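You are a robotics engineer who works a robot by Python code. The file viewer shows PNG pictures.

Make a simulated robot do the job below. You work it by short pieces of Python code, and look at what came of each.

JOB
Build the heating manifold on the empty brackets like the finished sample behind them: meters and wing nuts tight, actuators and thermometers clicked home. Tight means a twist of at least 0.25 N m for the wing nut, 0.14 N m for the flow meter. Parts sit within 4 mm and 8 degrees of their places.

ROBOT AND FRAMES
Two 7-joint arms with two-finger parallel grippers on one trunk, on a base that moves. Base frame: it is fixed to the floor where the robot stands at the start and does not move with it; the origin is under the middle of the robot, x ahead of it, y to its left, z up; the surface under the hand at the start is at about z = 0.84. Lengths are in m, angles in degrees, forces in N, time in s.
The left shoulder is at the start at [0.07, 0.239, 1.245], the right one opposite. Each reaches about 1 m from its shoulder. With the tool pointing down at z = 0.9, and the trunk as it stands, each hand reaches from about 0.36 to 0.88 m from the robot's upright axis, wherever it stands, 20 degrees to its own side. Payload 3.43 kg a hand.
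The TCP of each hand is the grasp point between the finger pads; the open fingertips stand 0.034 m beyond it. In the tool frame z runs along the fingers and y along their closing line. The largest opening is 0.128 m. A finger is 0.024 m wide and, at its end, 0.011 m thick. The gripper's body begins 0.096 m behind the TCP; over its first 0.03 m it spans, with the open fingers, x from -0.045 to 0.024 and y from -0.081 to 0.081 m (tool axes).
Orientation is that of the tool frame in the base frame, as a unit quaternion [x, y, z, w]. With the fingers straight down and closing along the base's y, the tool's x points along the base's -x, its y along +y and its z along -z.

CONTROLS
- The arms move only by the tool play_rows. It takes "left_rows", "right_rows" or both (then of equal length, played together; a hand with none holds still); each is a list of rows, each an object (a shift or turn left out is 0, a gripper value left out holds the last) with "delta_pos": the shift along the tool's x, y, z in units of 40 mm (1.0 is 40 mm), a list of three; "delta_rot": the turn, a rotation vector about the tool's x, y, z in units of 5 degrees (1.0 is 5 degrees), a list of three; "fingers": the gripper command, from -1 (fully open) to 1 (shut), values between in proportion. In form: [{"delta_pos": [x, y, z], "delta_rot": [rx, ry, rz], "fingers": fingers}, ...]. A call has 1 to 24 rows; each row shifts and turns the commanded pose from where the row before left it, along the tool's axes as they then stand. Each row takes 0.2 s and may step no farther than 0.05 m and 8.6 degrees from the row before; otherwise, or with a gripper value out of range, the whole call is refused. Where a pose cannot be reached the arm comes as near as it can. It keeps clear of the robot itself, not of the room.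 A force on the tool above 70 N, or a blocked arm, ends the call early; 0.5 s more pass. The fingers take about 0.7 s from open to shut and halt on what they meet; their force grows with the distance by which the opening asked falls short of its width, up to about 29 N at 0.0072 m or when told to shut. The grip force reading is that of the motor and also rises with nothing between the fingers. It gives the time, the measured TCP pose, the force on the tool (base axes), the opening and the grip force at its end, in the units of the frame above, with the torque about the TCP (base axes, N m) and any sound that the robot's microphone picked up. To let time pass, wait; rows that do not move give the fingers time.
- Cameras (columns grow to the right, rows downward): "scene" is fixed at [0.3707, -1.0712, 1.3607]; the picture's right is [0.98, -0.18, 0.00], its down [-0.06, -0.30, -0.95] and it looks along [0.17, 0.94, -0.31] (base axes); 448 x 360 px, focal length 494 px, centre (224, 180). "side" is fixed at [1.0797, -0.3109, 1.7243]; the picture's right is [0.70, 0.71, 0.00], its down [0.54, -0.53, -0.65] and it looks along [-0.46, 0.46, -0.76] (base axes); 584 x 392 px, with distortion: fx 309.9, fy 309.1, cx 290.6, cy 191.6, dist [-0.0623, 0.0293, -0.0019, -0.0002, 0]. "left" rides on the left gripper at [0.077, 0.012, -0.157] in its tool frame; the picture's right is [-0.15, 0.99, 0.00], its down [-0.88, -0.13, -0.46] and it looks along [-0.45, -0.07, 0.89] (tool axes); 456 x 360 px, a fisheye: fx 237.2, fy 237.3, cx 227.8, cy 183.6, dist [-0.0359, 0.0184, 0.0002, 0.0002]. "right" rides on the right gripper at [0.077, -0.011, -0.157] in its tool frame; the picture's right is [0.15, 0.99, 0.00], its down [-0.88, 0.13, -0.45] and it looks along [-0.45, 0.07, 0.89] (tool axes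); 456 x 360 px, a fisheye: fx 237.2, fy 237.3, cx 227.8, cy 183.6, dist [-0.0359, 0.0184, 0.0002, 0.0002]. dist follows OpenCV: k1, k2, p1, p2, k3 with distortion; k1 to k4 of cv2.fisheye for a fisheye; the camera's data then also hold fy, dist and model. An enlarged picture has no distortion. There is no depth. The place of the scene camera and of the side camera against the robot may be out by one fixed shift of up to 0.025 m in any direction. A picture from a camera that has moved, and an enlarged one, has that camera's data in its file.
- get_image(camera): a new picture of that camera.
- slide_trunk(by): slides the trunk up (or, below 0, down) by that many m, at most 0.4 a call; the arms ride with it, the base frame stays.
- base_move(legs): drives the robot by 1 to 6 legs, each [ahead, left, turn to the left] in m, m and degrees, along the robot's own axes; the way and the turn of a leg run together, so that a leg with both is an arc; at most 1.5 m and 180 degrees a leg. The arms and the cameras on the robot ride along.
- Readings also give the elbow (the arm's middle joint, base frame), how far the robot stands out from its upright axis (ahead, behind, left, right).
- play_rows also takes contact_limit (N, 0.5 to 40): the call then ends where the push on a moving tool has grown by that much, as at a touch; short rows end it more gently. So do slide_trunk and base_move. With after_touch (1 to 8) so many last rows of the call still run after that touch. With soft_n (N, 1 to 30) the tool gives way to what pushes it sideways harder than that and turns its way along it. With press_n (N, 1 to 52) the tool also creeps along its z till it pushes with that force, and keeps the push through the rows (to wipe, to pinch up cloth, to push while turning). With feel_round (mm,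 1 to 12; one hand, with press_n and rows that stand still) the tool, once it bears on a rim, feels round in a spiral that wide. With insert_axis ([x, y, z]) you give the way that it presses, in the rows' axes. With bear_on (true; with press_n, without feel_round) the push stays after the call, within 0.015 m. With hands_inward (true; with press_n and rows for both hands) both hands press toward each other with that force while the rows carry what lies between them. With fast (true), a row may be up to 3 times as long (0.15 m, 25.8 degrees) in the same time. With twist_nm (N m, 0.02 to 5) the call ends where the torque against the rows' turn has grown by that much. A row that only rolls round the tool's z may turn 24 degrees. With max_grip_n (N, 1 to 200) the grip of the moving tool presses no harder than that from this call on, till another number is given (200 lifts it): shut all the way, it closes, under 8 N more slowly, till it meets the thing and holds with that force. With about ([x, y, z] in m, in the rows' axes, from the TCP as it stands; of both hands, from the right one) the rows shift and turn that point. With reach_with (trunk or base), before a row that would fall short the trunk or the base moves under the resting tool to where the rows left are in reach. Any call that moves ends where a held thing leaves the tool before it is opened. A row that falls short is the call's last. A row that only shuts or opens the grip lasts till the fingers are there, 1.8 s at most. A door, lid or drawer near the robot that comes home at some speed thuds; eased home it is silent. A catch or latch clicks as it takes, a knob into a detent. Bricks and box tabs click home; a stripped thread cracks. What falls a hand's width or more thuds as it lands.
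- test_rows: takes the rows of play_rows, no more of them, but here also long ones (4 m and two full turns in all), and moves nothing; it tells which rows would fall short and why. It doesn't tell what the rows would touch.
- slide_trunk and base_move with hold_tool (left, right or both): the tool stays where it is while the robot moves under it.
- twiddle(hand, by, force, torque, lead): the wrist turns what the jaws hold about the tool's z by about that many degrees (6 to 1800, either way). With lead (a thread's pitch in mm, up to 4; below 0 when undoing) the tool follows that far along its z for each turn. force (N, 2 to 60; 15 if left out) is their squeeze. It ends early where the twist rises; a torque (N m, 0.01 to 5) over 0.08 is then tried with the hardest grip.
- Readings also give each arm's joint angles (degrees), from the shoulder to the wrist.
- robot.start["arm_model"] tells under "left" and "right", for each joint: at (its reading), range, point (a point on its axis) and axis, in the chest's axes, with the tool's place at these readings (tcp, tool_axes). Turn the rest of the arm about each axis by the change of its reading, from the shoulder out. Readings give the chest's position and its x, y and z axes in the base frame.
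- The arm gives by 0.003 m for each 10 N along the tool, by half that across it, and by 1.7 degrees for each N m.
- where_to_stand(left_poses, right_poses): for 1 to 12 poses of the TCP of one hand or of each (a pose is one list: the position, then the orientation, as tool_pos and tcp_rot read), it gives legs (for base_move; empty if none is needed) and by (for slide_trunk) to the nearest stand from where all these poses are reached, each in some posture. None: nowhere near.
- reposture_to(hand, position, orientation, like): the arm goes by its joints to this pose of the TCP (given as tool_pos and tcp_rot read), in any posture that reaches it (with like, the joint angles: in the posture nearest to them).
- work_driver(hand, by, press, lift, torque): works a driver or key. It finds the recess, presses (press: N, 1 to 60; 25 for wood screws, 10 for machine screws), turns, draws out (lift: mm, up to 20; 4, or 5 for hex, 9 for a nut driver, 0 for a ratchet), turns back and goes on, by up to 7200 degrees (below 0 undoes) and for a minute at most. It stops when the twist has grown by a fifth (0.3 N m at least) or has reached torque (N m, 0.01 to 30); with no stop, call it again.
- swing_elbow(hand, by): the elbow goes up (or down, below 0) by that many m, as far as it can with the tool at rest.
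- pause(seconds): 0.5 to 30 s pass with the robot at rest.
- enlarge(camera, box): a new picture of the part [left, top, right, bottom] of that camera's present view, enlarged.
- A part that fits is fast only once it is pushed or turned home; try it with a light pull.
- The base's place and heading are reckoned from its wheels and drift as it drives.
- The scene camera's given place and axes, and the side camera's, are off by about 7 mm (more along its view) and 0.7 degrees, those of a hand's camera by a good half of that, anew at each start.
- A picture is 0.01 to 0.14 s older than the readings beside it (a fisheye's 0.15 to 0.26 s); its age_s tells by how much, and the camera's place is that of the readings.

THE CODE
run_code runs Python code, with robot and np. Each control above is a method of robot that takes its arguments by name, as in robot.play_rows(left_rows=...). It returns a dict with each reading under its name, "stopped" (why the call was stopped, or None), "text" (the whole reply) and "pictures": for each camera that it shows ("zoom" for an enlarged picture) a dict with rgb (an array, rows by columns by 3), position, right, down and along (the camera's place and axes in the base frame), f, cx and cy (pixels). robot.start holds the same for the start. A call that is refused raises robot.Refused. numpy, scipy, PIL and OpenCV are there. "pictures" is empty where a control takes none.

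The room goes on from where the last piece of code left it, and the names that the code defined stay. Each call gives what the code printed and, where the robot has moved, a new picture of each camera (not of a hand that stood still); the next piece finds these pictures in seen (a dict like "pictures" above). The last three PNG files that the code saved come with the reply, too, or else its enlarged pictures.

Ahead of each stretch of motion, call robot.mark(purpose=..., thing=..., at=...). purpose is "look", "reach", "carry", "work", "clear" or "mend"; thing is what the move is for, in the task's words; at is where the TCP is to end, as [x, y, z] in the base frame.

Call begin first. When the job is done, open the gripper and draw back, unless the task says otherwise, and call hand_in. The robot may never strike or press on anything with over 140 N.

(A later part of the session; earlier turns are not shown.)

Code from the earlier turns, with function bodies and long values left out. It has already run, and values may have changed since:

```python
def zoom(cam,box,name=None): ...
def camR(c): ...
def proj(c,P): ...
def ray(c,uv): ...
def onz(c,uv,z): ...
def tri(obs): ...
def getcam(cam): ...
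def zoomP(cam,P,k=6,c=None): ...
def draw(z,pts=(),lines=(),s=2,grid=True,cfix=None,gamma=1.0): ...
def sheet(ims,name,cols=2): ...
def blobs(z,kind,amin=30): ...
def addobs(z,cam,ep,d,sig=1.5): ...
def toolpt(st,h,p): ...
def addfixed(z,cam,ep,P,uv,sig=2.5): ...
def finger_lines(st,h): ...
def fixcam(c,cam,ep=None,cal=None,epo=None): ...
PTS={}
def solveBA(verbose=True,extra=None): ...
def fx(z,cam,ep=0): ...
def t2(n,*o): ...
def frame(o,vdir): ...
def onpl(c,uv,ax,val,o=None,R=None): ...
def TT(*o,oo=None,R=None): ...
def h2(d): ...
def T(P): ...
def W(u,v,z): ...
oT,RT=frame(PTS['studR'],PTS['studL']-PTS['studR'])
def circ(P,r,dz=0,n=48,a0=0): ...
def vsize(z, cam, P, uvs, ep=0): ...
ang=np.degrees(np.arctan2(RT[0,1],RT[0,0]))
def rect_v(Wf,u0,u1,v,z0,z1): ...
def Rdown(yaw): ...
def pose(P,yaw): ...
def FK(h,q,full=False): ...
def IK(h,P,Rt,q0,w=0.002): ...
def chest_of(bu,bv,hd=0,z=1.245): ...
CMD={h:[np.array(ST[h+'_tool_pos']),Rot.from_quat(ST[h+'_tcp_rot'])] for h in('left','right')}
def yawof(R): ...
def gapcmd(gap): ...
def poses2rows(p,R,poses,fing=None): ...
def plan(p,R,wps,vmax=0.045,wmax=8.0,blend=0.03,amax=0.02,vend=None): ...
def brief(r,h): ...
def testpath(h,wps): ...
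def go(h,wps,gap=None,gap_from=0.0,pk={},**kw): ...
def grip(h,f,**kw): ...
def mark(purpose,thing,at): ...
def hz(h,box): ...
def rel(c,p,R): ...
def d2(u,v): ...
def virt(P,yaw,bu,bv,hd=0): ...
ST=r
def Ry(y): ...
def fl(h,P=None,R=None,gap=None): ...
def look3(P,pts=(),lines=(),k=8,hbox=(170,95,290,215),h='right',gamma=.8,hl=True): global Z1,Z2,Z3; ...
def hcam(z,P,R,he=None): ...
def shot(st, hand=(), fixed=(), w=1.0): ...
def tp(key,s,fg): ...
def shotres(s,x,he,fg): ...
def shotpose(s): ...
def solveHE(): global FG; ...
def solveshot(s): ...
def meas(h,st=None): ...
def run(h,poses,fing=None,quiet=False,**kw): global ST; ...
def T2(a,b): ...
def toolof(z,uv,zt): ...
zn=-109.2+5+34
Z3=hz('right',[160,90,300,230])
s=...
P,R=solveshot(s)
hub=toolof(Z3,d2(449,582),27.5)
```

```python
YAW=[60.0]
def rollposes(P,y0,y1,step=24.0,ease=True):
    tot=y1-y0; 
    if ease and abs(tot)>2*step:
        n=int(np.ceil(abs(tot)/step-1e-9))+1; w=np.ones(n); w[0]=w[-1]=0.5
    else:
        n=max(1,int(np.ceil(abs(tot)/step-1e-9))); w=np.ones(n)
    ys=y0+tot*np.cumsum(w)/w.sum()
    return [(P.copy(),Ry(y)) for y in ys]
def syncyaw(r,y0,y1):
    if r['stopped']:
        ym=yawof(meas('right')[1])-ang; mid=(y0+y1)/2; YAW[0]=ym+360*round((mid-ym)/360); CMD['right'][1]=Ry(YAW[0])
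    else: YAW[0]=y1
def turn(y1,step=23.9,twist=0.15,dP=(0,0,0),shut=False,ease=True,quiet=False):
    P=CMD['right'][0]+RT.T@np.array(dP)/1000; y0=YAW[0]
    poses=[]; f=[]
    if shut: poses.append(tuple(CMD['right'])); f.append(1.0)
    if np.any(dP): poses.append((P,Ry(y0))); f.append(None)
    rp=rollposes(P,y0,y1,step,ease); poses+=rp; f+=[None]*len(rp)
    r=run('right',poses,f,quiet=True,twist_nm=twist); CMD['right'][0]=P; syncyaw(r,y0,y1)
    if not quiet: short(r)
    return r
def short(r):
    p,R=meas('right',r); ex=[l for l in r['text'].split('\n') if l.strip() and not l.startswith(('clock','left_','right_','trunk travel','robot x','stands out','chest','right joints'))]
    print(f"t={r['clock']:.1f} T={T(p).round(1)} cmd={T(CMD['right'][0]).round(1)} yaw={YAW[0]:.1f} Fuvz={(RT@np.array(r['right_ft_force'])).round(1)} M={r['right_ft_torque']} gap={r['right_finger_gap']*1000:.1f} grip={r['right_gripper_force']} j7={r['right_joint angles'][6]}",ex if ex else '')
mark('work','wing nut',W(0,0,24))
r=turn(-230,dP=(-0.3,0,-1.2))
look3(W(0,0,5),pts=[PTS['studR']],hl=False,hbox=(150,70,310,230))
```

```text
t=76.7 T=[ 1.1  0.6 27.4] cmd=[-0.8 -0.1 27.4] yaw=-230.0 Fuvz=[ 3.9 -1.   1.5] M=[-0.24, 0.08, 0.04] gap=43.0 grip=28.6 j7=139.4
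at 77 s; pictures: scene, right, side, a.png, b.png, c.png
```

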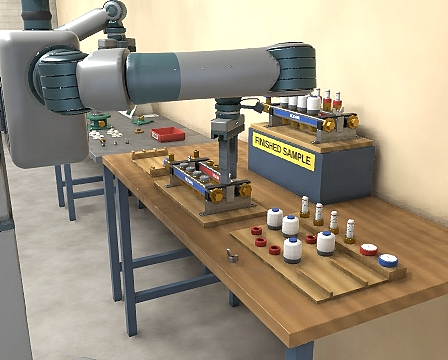

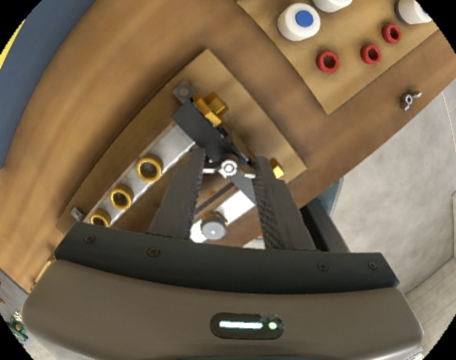

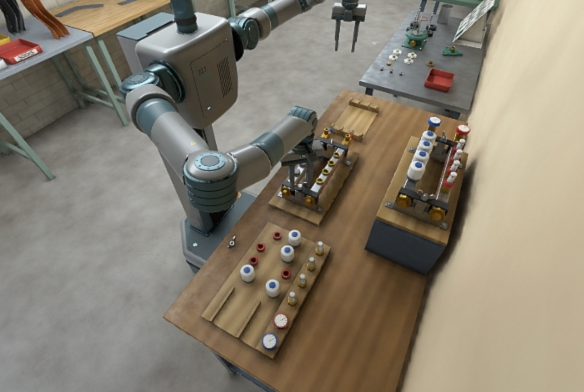

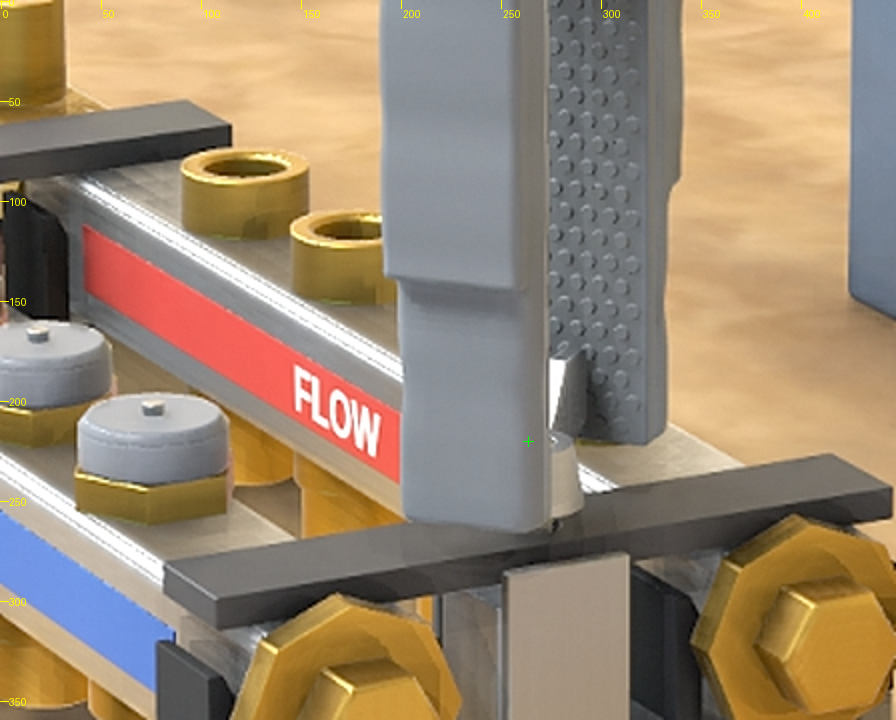

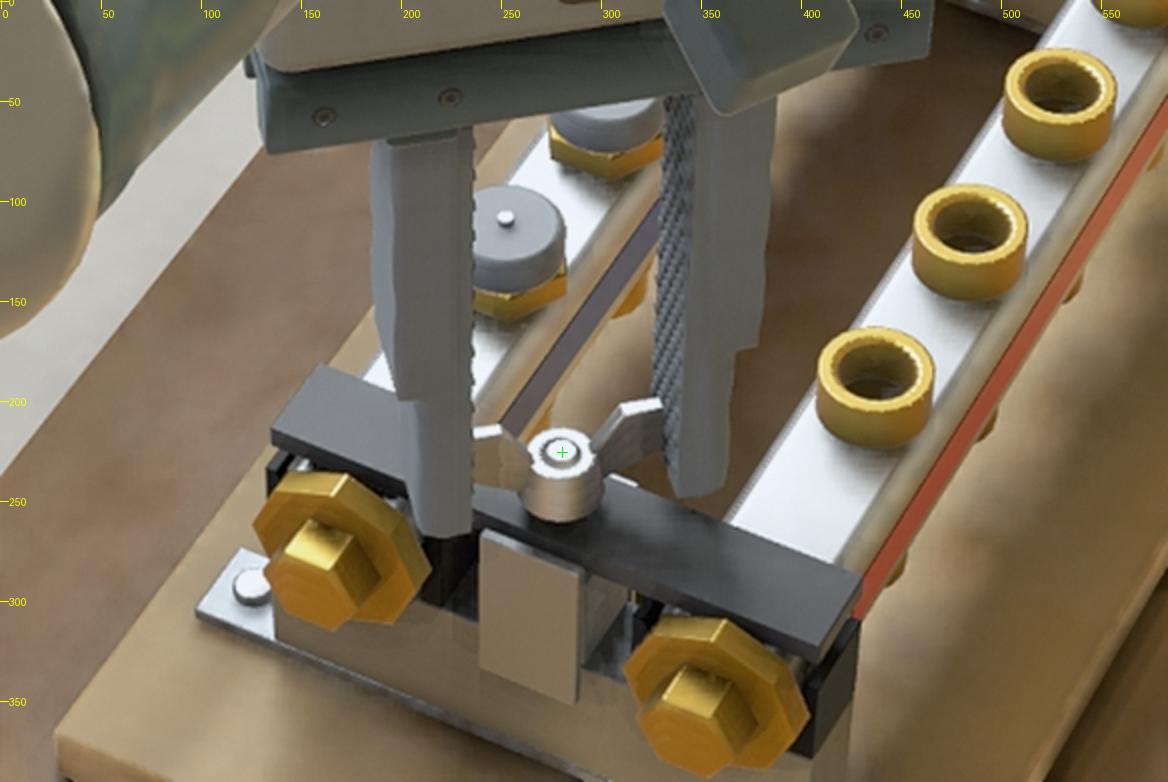

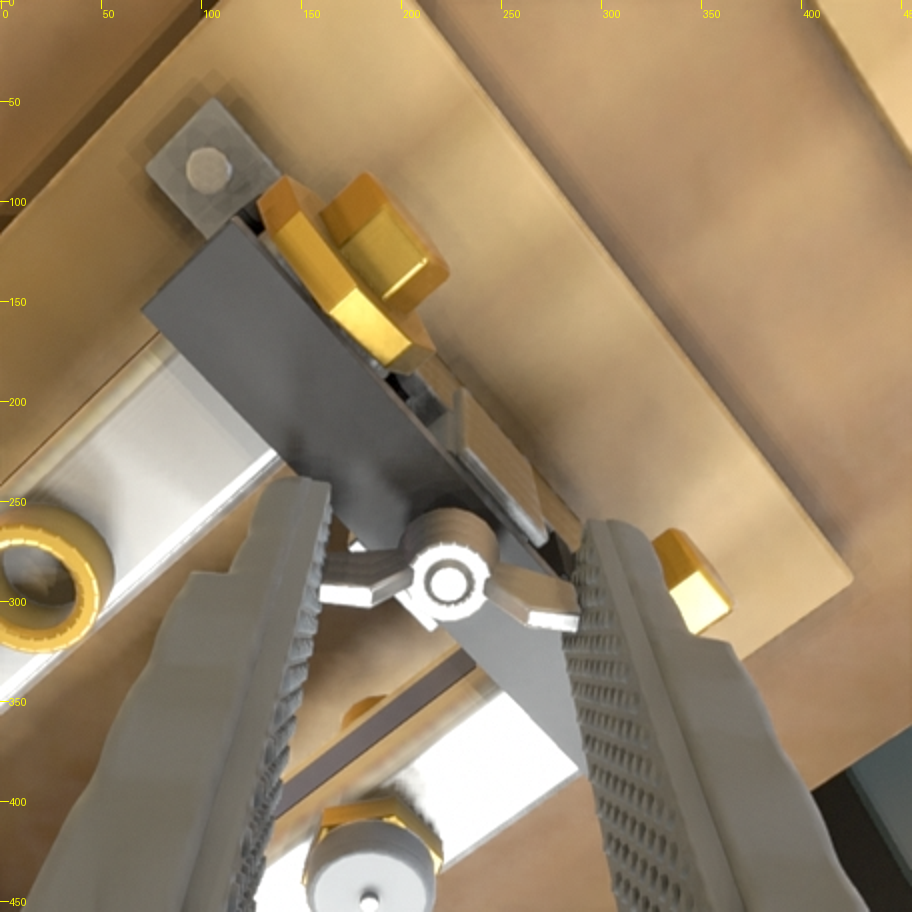

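```python
cs=[T2(a,b) for a,b in [((165,561),(319,364)),((217,598),(271,430)),((891,488),(821,650)),((831,454),(862,577))]]
print([c[0] for c in cs])
def back(y1,gap,dP=(0,0,0)):
    P=CMD['right'][0]+RT.T@np.array(dP)/1000; y0=YAW[0]
    poses=[tuple(CMD['right'])]; f=[gapcmd(gap)]
    if np.any(dP): poses.append((P,Ry(y0))); f.append(None)
    rp=rollposes(P,y0,y1,23.9); poses+=rp; f+=[None]*len(rp)
    r=run('right',poses,f,quiet=True); YAW[0]=y1; return r
def stroke(dP=(0,0,-0.6),gap=0.053,step=23.9,twist=0.12,by=180):
    y=YAW[0]; back(y+180,gap,dP); return turn(y+180-by,step=step,twist=twist,shut=True)
r=stroke(dP=(0.4,0,-0.3))
r=stroke()
r=stroke()
zc=np.mean([c[0][2] for c in cs])
look3(W(0,0,5),lines=[circ(W(0.2,0,zc),9)],hl=False,hbox=(150,70,310,230))
```

```text
[array([-64.6,  10. , -14.7]), array([-64.7, -11.4, -15.1]), array([ 66.2, -10.6, -15.7]), array([ 65.7,  10.6, -15.1])]
t=83.0 T=[ 0.7  0.8 27.4] cmd=[-0.4 -0.1 27.1] yaw=-230.0 Fuvz=[0.3 3.  0.7] M=[-0.02, -0.02, 0.05] gap=42.9 grip=28.8 j7=139.5 
t=88.9 T=[ 1.7  1.6 26.5] cmd=[-0.4 -0.1 26.5] yaw=-230.0 Fuvz=[-0.7  2.4 -0.4] M=[0.04, 0.03, 0.07] gap=42.9 grip=29.0 j7=139.4 
t=94.8 T=[ 0.4  1.  25.8] cmd=[-0.4 -0.1 25.9] yaw=-230.0 Fuvz=[-0.3  3.9 -0.2] M=[0.02, -0.04, 0.03] gap=42.7 grip=29.0 j7=139.5
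at 95 s; pictures: scene, side, a.png, b.png, c.png
```

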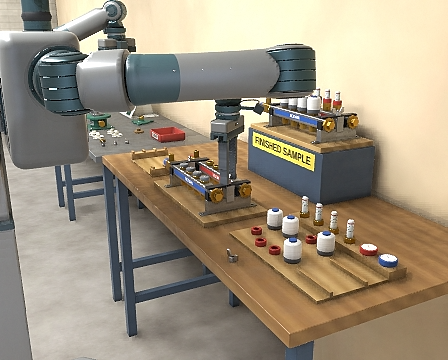

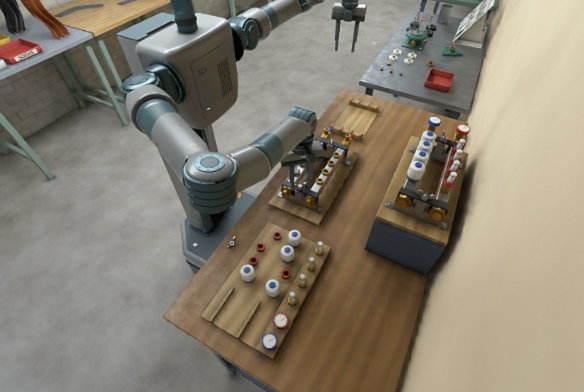

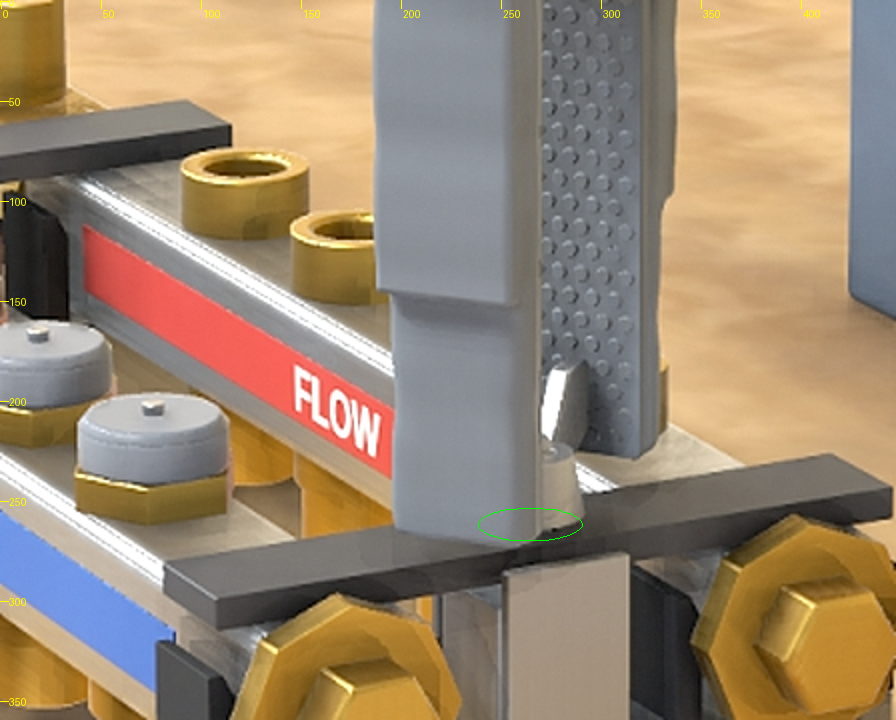

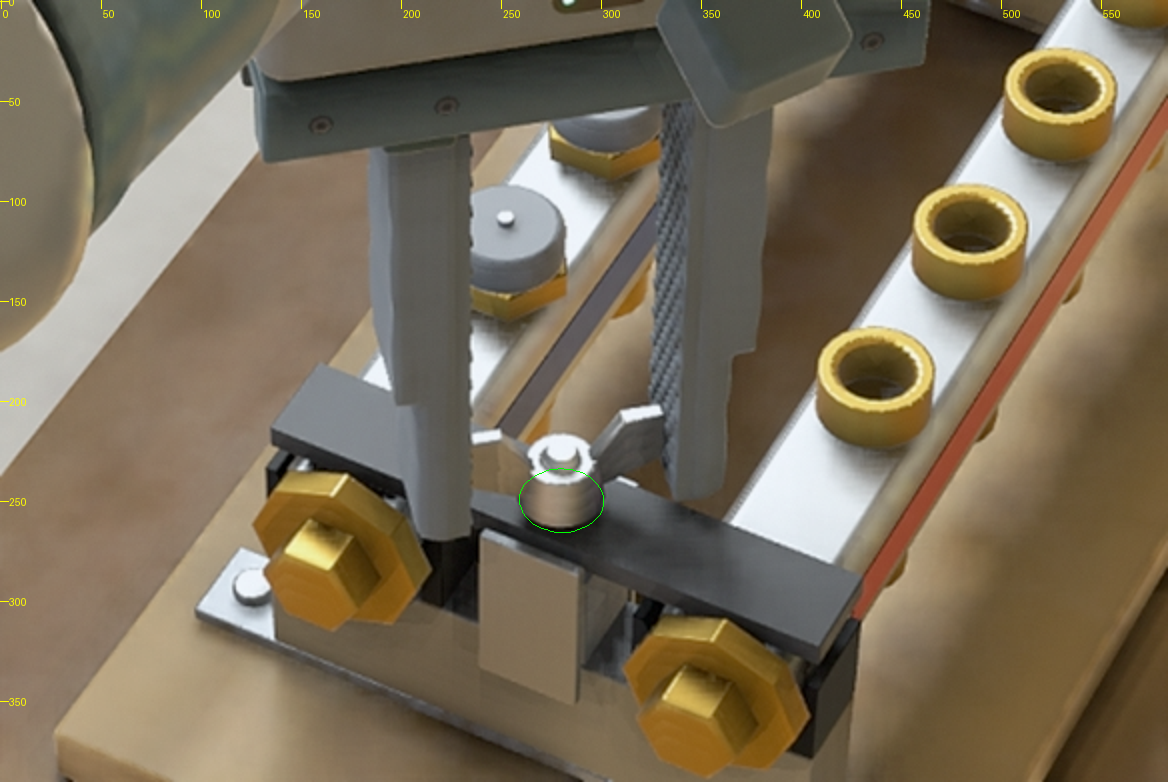

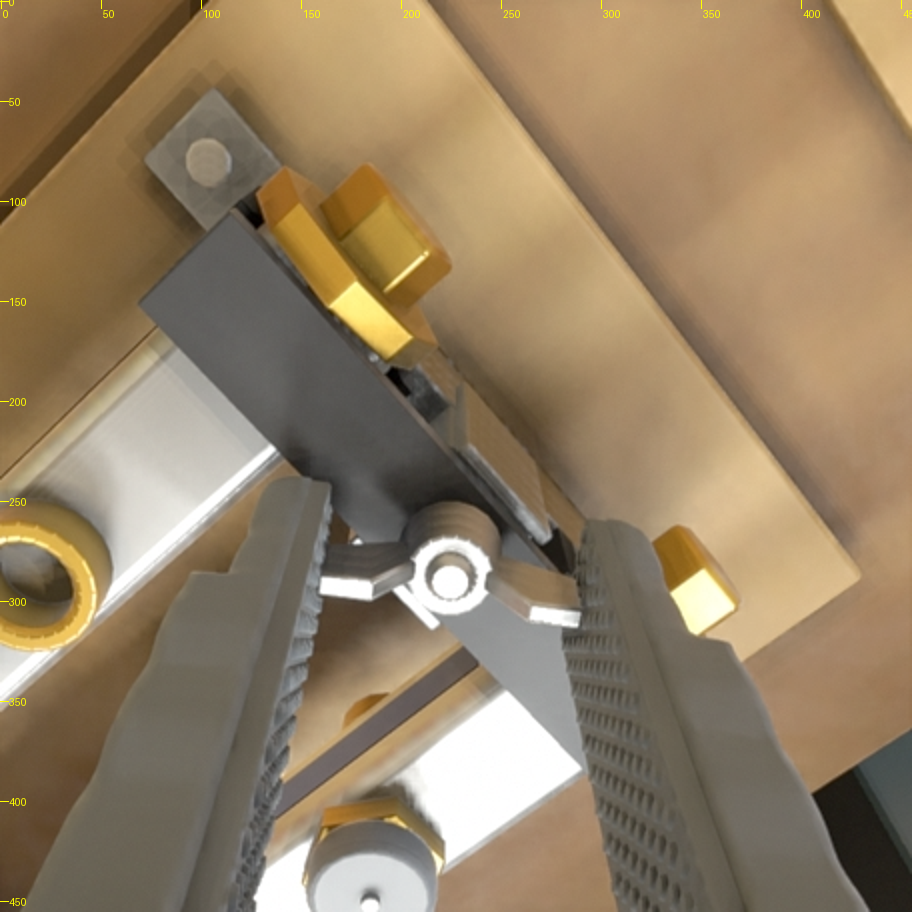

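```python
r=stroke(dP=(0,0.3,-0.6),step=18,twist=0.1)
if not r['stopped']: r=stroke(step=9.5,twist=0.1)
look3(W(0,0,5),lines=[circ(W(0.2,0,zc),9)],hl=False,hbox=(150,70,310,230))
```

```text
t=101.1 T=[ 0.2  2.2 25.4] cmd=[-0.4  0.2 25.3] yaw=-230.0 Fuvz=[-1.1  1.7 -0.1] M=[0.03, 0.02, 0.02] gap=42.9 grip=28.6 j7=139.7 
t=109.6 T=[ 1.2  0.3 23.3] cmd=[-0.4  0.2 24.7] yaw=-230.0 Fuvz=[2.7 0.4 0.8] M=[0.02, -0.01, 0.06] gap=42.8 grip=28.6 j7=139.8
at 110 s; pictures: scene, side, a.png, b.png, c.png
```

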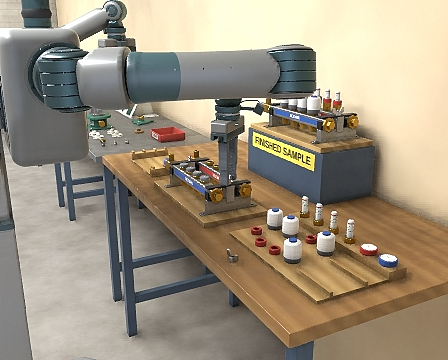

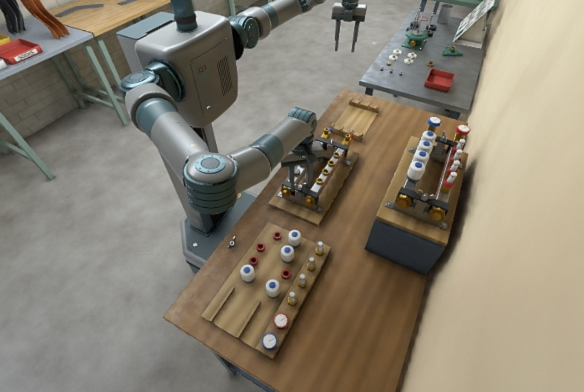

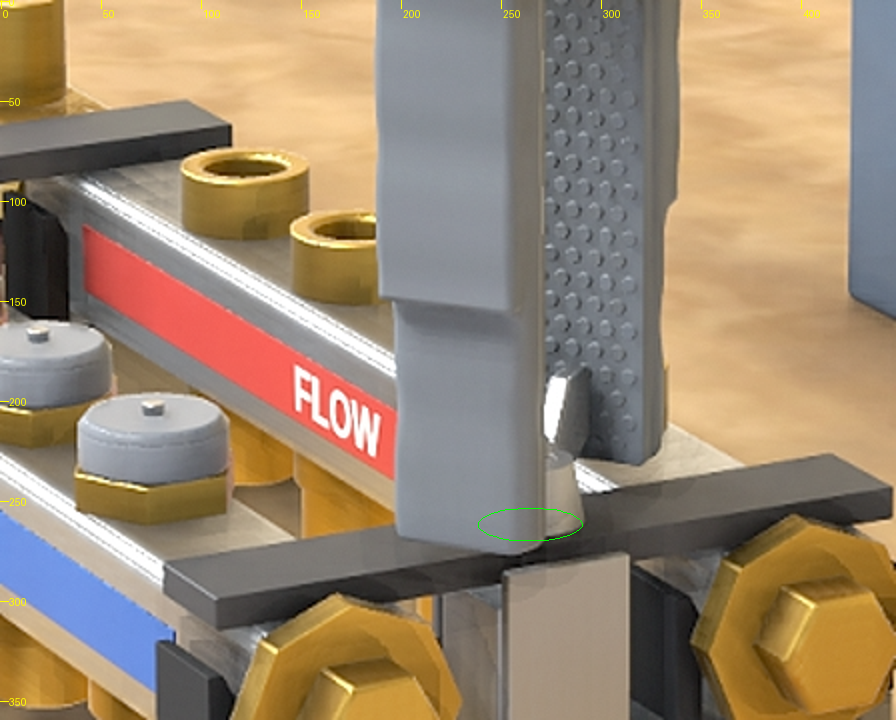

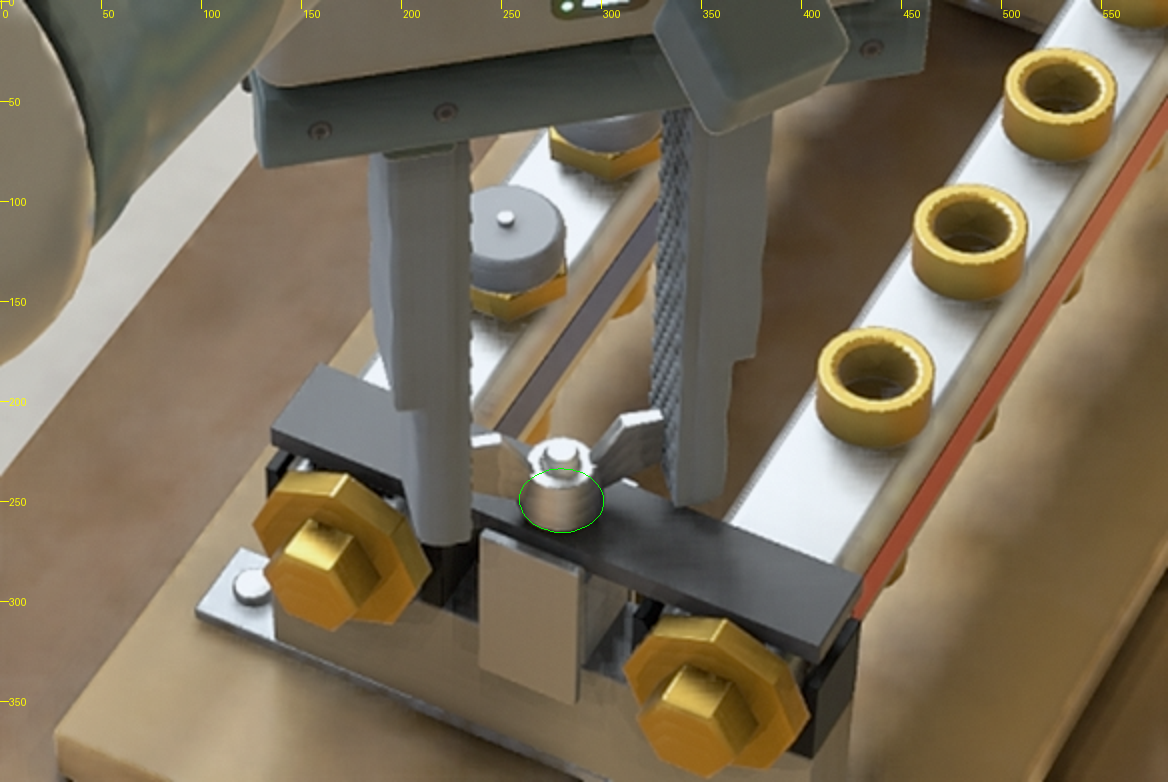

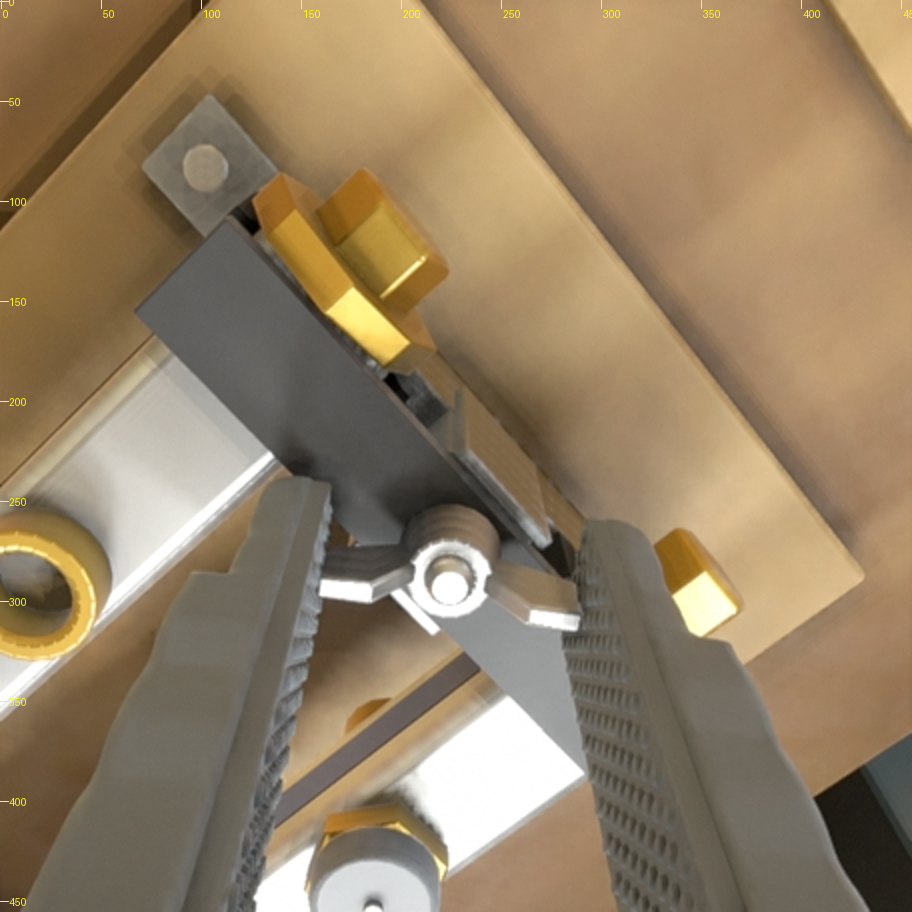

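```python
r=stroke(dP=(0.2,0,-0.1),step=8.3,twist=0.15)
print(r['text'])
```

```text
t=118.1 T=[ 1.3  0.3 23.2] cmd=[-0.2  0.2 24.6] yaw=-230.0 Fuvz=[-2.1  0.9 -0.2] M=[0.01, 0.0, 0.04] gap=43.0 grip=29.2 j7=139.3 
clock: 118.1
left_tool_pos: [0.3119, 0.7777, 1.162]
left_tcp_rot: [0.474, 0.88, -0.001, 0.0]
left_ft_force: [0.0, -0.1, 0.6]
left_ft_torque: [-0.01, 0.01, 0.0]
left_finger_gap: 0.0579
left_gripper_force: 0.1
left_joint angles: [9.0, 86.6, 18.7, 119.4, 101.2, -115.5, -41.5]
left_elbow: [0.01, 0.8221, 1.2489]
right_tool_pos: [0.6054, 0.2062, 0.9726]
right_tcp_rot: [0.958, -0.286, -0.001, 0.001]
right_ft_force: [-2.3, 0.2, -0.2]
right_ft_torque: [0.01, 0.0, 0.04]
right_finger_gap: 0.043
right_gripper_force: 29.2
right_joint angles: [92.0, 29.8, -100.6, 119.1, -93.2, 80.7, 139.3]
right_elbow: [0.6647, -0.1254, 1.2662]
right joints allow a turn about the tool's z of: [30.0, -310.0]
trunk travel left (down, up): [-0.734, 0.206]
robot x, y, heading: [0.1022, 0.1499, 16.7]
stands out: [0.579, 0.299, 0.743, 0.494]
chest position: [0.1052, 0.1543, 1.2572]
chest axes: [[0.9583, 0.2856, -0.0029], [-0.2856, 0.9583, -0.0016], [0.0023, 0.0023, 1.0]]
at 118 s; pictures: scene, side
```

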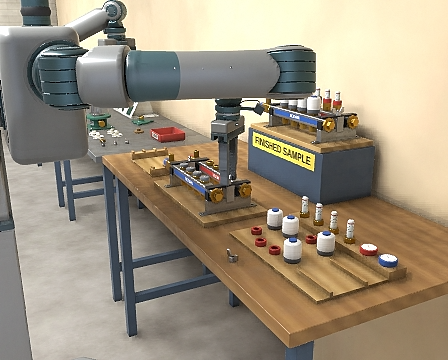

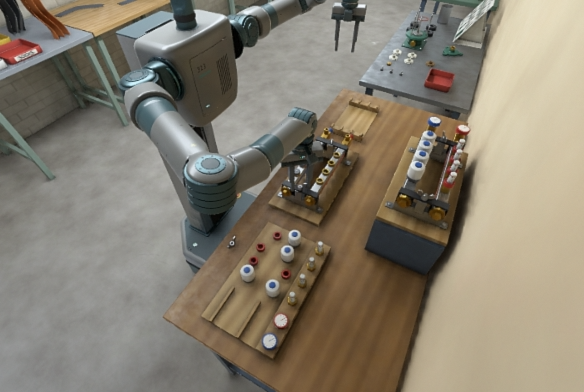

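```python
Za=zoomP('scene',W(0,0,5),k=8)
r=stroke(dP=(-0.1,0,-0.4),step=8.3,twist=0.15)
look3(W(0,0,5),lines=[circ(W(0.2,0,zc),9)],hl=False,hbox=(150,70,310,230))
draw(Za,lines=[circ(W(0.2,0,zc),9)],cfix=lambda z:fx(z,'scene'),gamma=.8).save('c.png')
```

```text
t=124.4 T=[ 0.3  1.3 24. ] cmd=[-0.3  0.2 24.2] yaw=-127.0 Fuvz=[-3.   0.3  1.1] M=[-0.02, -0.06, -0.15] gap=43.1 grip=28.6 j7=36.7 ['stopped in row 12 (right hand): the torque grew by the amount asked; the commanded pose is now the measured one']
at 124 s; pictures: scene, right, side, a.png, b.png, c.png
```

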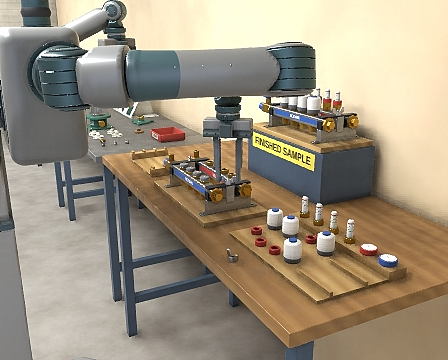

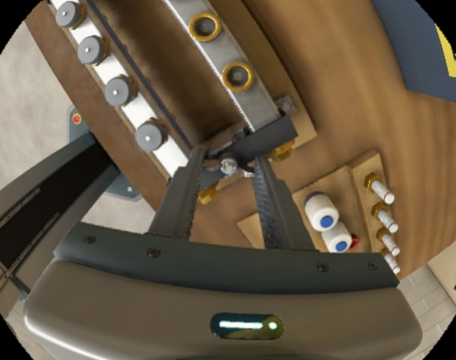

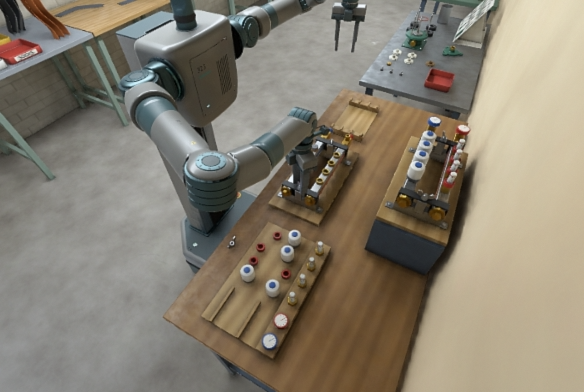

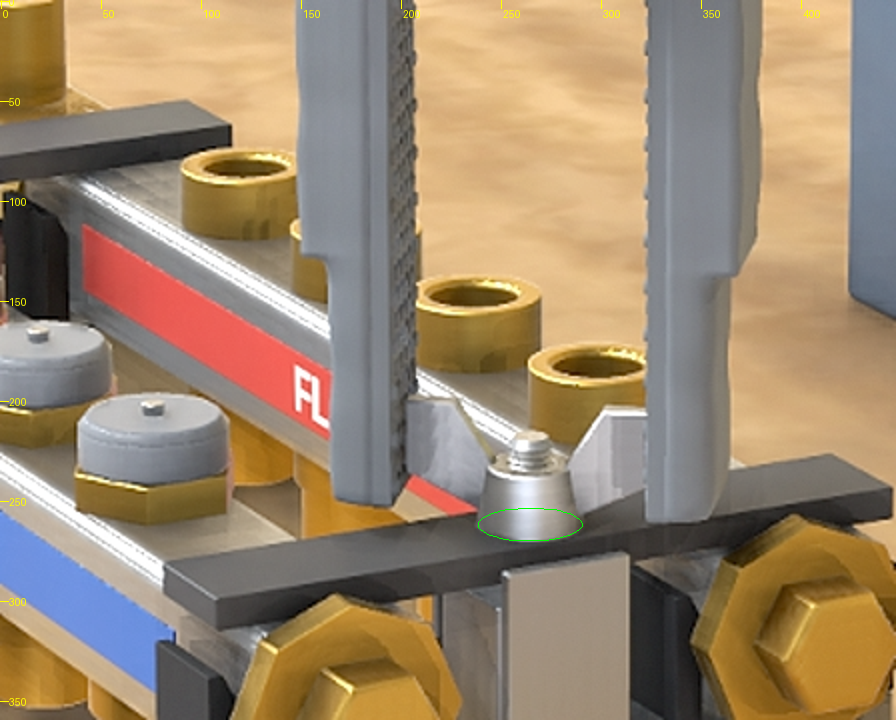

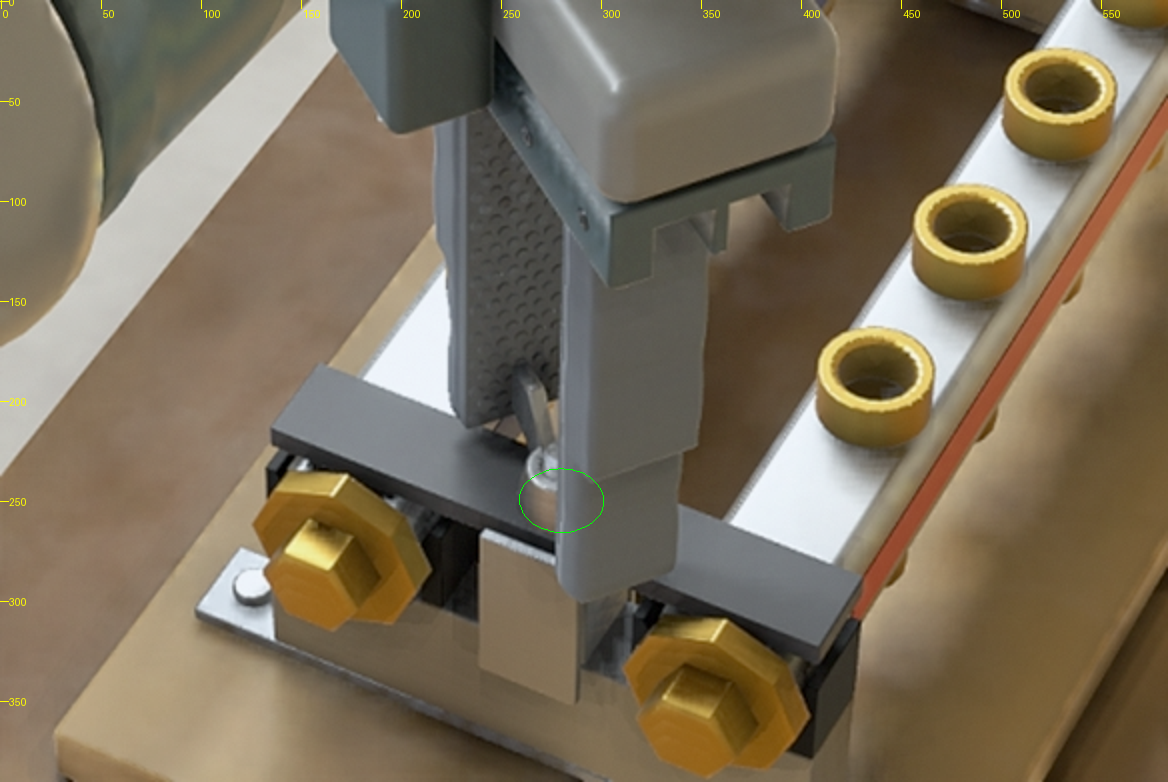

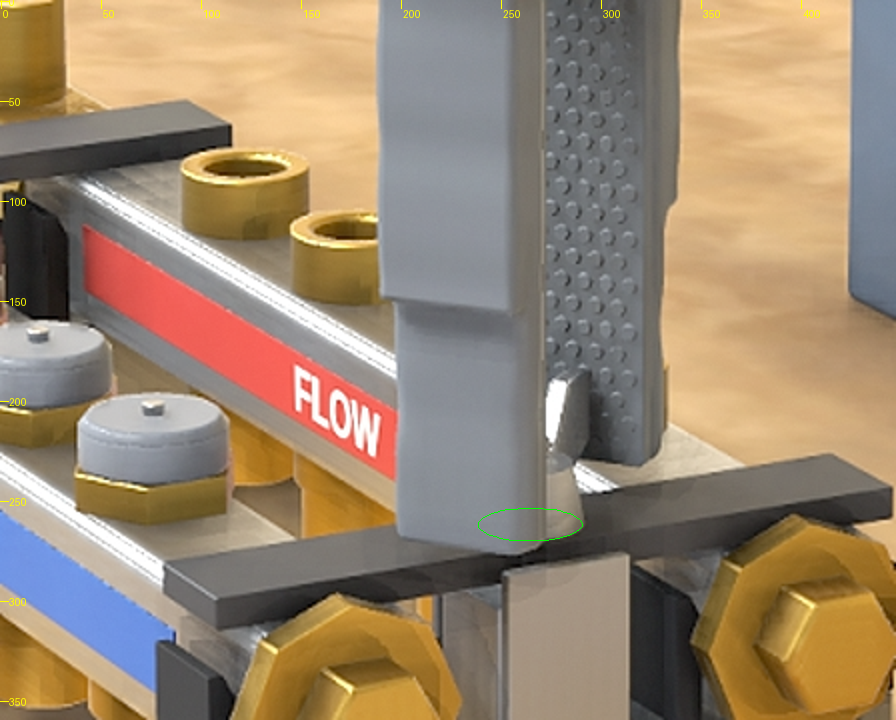

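```python
CMD['right'][0]=W(-0.3,0.2,24.2)
def nudge(d,guard=0.6):
    y0=YAW[0]; y1=y0-d; P=CMD['right'][0].copy(); n=max(1,int(np.ceil(d/3)))
    poses=[(P,Ry(y0-d*(i+1)/n)) for i in range(n)]
    r=run('right',poses,None,quiet=True,twist_nm=guard); CMD['right'][0]=P; syncyaw(r,y0,y1); short(r); return r
def tighten(target,d=1.5,nmax=14):
    hist=[]
    for i in range(nmax):
        r=nudge(d); m=r['right_ft_torque'][2]; hist.append(m)
        if m>=target or r['stopped'] or 'crack' in r['text']: break
    return hist
hist=tighten(0.35,d=1.5,nmax=6)
print(yawof(meas('right')[1])-ang)
```

```text
t=125.0 T=[ 0.3  1.3 24. ] cmd=[-0.3  0.2 24.2] yaw=-128.5 Fuvz=[-3.4 -1.1  0.2] M=[0.01, -0.11, 0.18] gap=43.1 grip=28.6 j7=37.1 
t=125.6 T=[ 0.3  1.4 24. ] cmd=[-0.3  0.2 24.2] yaw=-130.0 Fuvz=[-2.2 -0.3 -0.6] M=[0.04, -0.12, 0.13] gap=43.1 grip=28.8 j7=38.4 
t=126.1 T=[ 0.3  1.4 24. ] cmd=[-0.3  0.2 24.2] yaw=-131.5 Fuvz=[-3.   0.1 -0.5] M=[-0.02, -0.04, 0.2] gap=43.1 grip=29.4 j7=40.1 
t=126.7 T=[ 0.3  1.4 23.9] cmd=[-0.3  0.2 24.2] yaw=-133.0 Fuvz=[-2.  -0.3 -0.4] M=[-0.18, 0.05, 0.21] gap=43.1 grip=29.0 j7=41.3 
t=127.2 T=[ 0.3  1.4 23.9] cmd=[-0.3  0.2 24.2] yaw=-134.5 Fuvz=[-2.2 -1.2  2. ] M=[0.01, -0.08, 0.2] gap=43.1 grip=28.7 j7=42.9 
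t=127.8 T=[ 0.3  1.4 23.9] cmd=[-0.3  0.2 24.2] yaw=-136.0 Fuvz=[-2.6 -1.6  1.4] M=[-0.01, 0.0, 0.23] gap=43.1 grip=28.9 j7=44.4 
-134.79179165196524
at 128 s; pictures: scene, right, side
```

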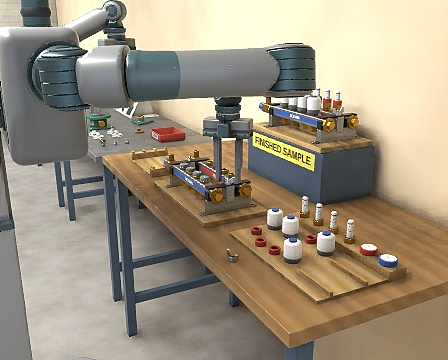

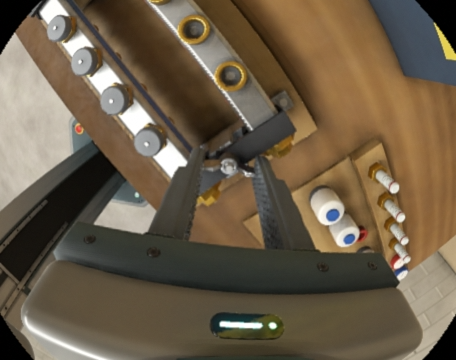

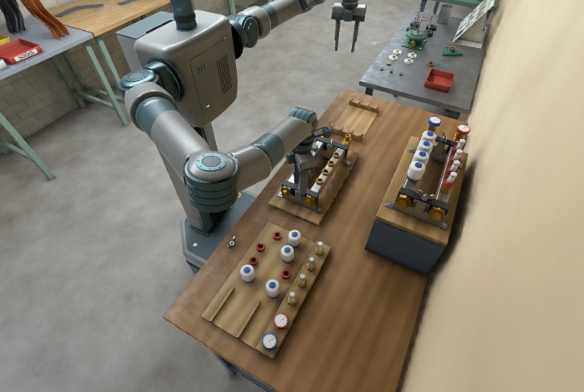

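```python
hist=tighten(0.36,d=9,nmax=4)
Z3=hz('right',[160,90,300,230]); draw(Z3,gamma=.8).save('a.png')
```

```text
t=128.9 T=[ 0.4  1.4 23.9] cmd=[-0.3  0.2 24.2] yaw=-145.0 Fuvz=[-2.6 -0.1  1. ] M=[-0.05, -0.07, 0.36] gap=43.1 grip=29.1 j7=53.1
at 129 s; pictures: scene, right, side, a.png
```

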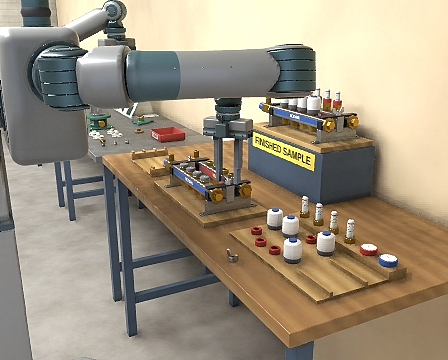

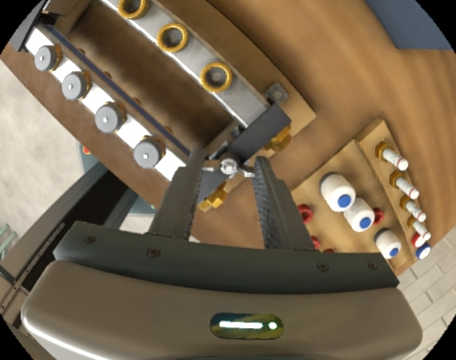

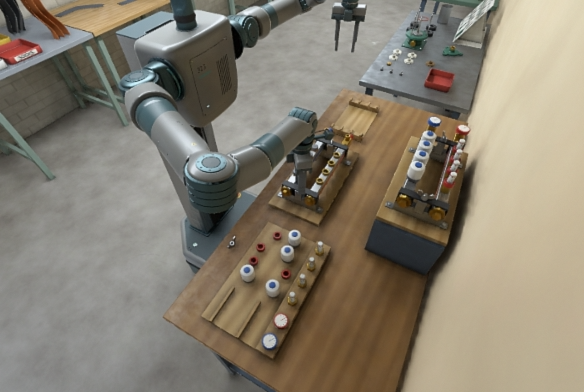

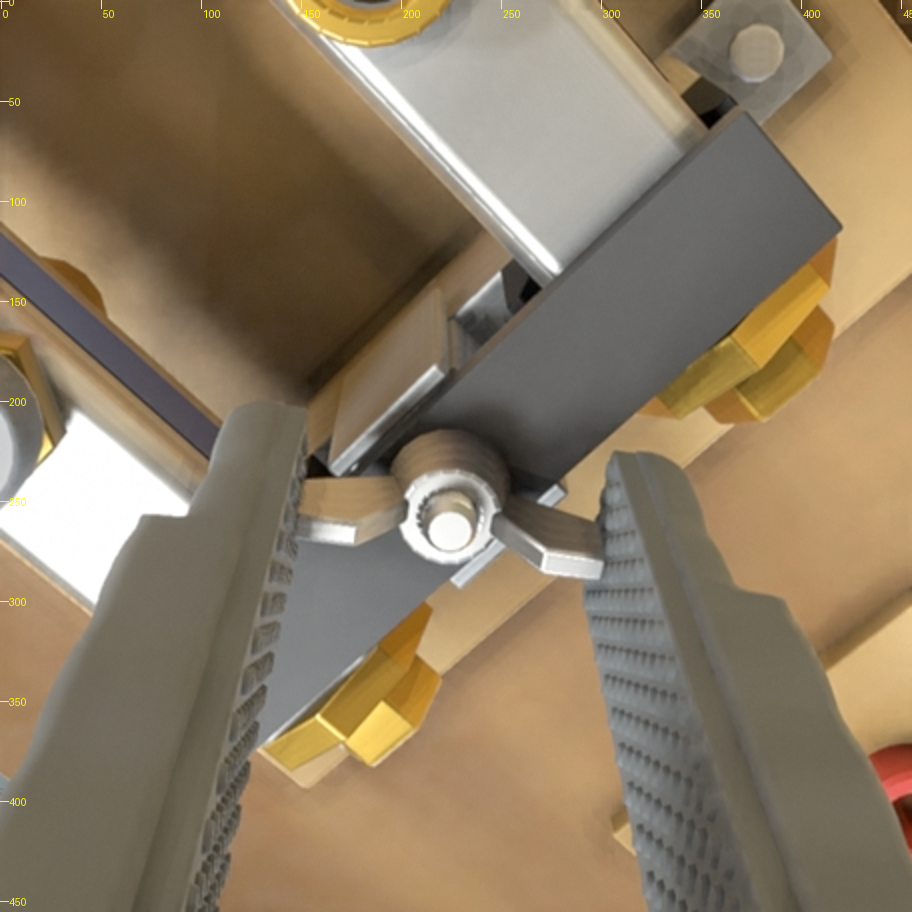

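```python
ms=[]
for i in range(2):
    r=robot.pause(seconds=0.5); ms.append(r['right_ft_torque'][2])
print(ms,r['text'])
ST=r
```

```text
[0.21, 0.12] clock: 129.9
left_tool_pos: [0.3119, 0.7778, 1.162]
left_tcp_rot: [0.474, 0.88, -0.001, 0.0]
left_ft_force: [0.2, 0.2, 0.6]
left_mean force: [0.31, 0.08, -0.47]
left_ft_torque: [0.0, 0.01, -0.01]
left_finger_gap: 0.0579
left_gripper_force: 0.1
left_joint angles: [9.1, 86.9, 18.6, 119.3, 101.4, -115.4, -41.6]
left_elbow: [0.0101, 0.8199, 1.2466]
right_tool_pos: [0.6042, 0.2071, 0.9733]
right_tcp_rot: [0.896, 0.444, -0.002, 0.003]
right_ft_force: [-2.4, -1.6, 0.1]
right_mean force: [-2.27, -0.96, -0.05]
right_ft_torque: [0.09, 0.01, 0.12]
right_finger_gap: 0.0431
right_gripper_force: 29.2
right_joint angles: [92.6, 29.5, -101.0, 119.0, -92.7, 80.6, 53.4]
right_elbow: [0.6607, -0.1218, 1.2682]
trunk travel left (down, up): [-0.737, 0.203]
robot x, y, heading: [0.1022, 0.1499, 16.7]
stands out: [0.576, 0.299, 0.743, 0.492]
chest position: [0.1059, 0.1551, 1.257]
chest axes: [[0.9583, 0.2857, -0.0029], [-0.2858, 0.9583, -0.0015], [0.0023, 0.0022, 1.0]]
at 130 s; pictures: scene, side
```

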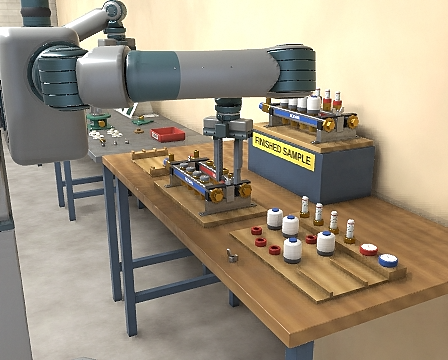

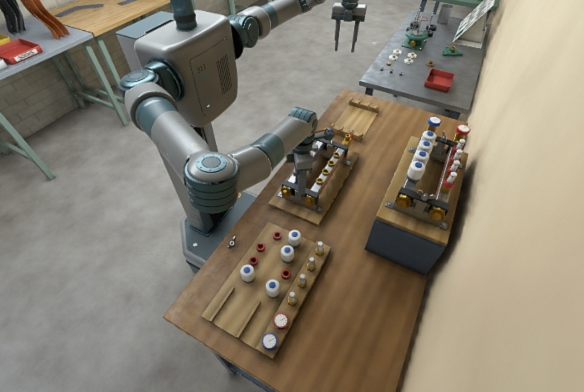

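```python
y=YAW[0]; r=turn(y-24,step=1.5,twist=0.27,ease=False)
print(YAW[0]-y)
```

```text
t=133.5 T=[ 0.5  1.5 23.9] cmd=[-0.3  0.2 24.2] yaw=-152.8 Fuvz=[-3.2  0.6 -0.4] M=[-0.12, -0.14, -0.19] gap=43.1 grip=28.8 j7=62.3 ['stopped in row 7 (right hand): the torque grew by the amount asked; the commanded pose is now the measured one']
-7.842818282227256
at 133 s; pictures: scene, right, side
```

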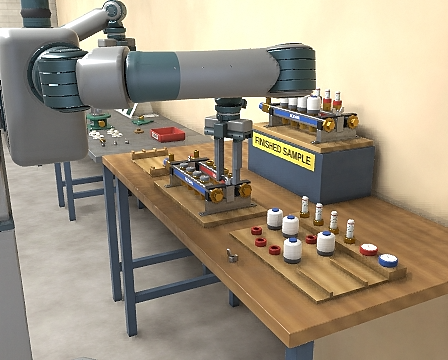

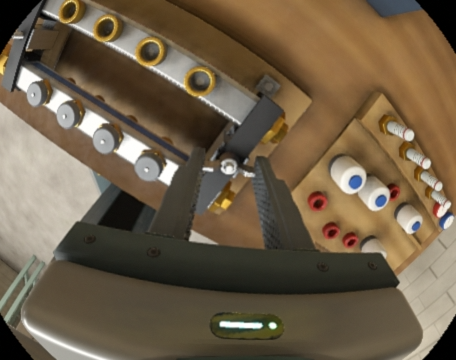

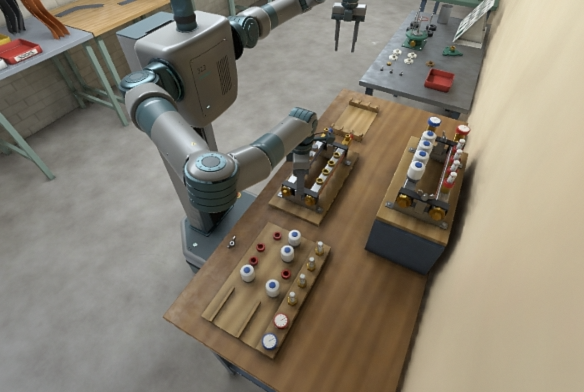

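```python
CMD['right'][0]=W(0,0.5,24.0)
mark('clear','wing nut',W(0,0,60))
r=grip('right',gapcmd(0.058),quiet=True)
def arc(P0,y0,P1,y1,vl=None):
    # a straight piece with a turn, cut so that no piece turns over 90 degrees
    n=max(1,int(np.ceil(abs(y1-y0)/90))); return [(P0+(P1-P0)*(i+1)/n,Ry(y0+(y1-y0)*(i+1)/n))+((vl,) if vl else ()) for i in range(n)]
y=YAW[0]
mark('reach','wing nut',W(-118.8,-252.1,zn))
wps=[(W(0,0.5,52),Ry(y))]+arc(W(0,0.5,52),y,W(-119.3,-252.1,30),-10)+[(W(-119.3,-252.1,zn+12),Ry(5.35),0.04)]
poses=plan(*CMD['right'],wps,wmax=8.4,amax=0.025,blend=0.02); print(len(poses))
r=run('right',poses); YAW[0]=5.35
look3(W(-119,-252,-90),pts=[PTS['n2']],lines=fl('right'),hl=False,hbox=(160,90,300,230))
```

```text
22
t=139.0 right T=[-118.1 -251.8  -58.1] yaw=5.7 tilt=[-0.11 -0.02] F=[0.5, 0.1, 0.0] M=[0.02, 0.02, 0.0] gap=58.1 grip=0.0 q=[86.6, 71.5, -111.1, 138.2, -109.3, 75.0, -116.3]
    ["right joints allow a turn about the tool's z of: [290.0, -60.0]"]
    err vs cmd [1.2 0.3 0.1] [-0.02  0.11  0.38] rows 22
at 139 s; pictures: scene, right, side, a.png, b.png, c.png
```

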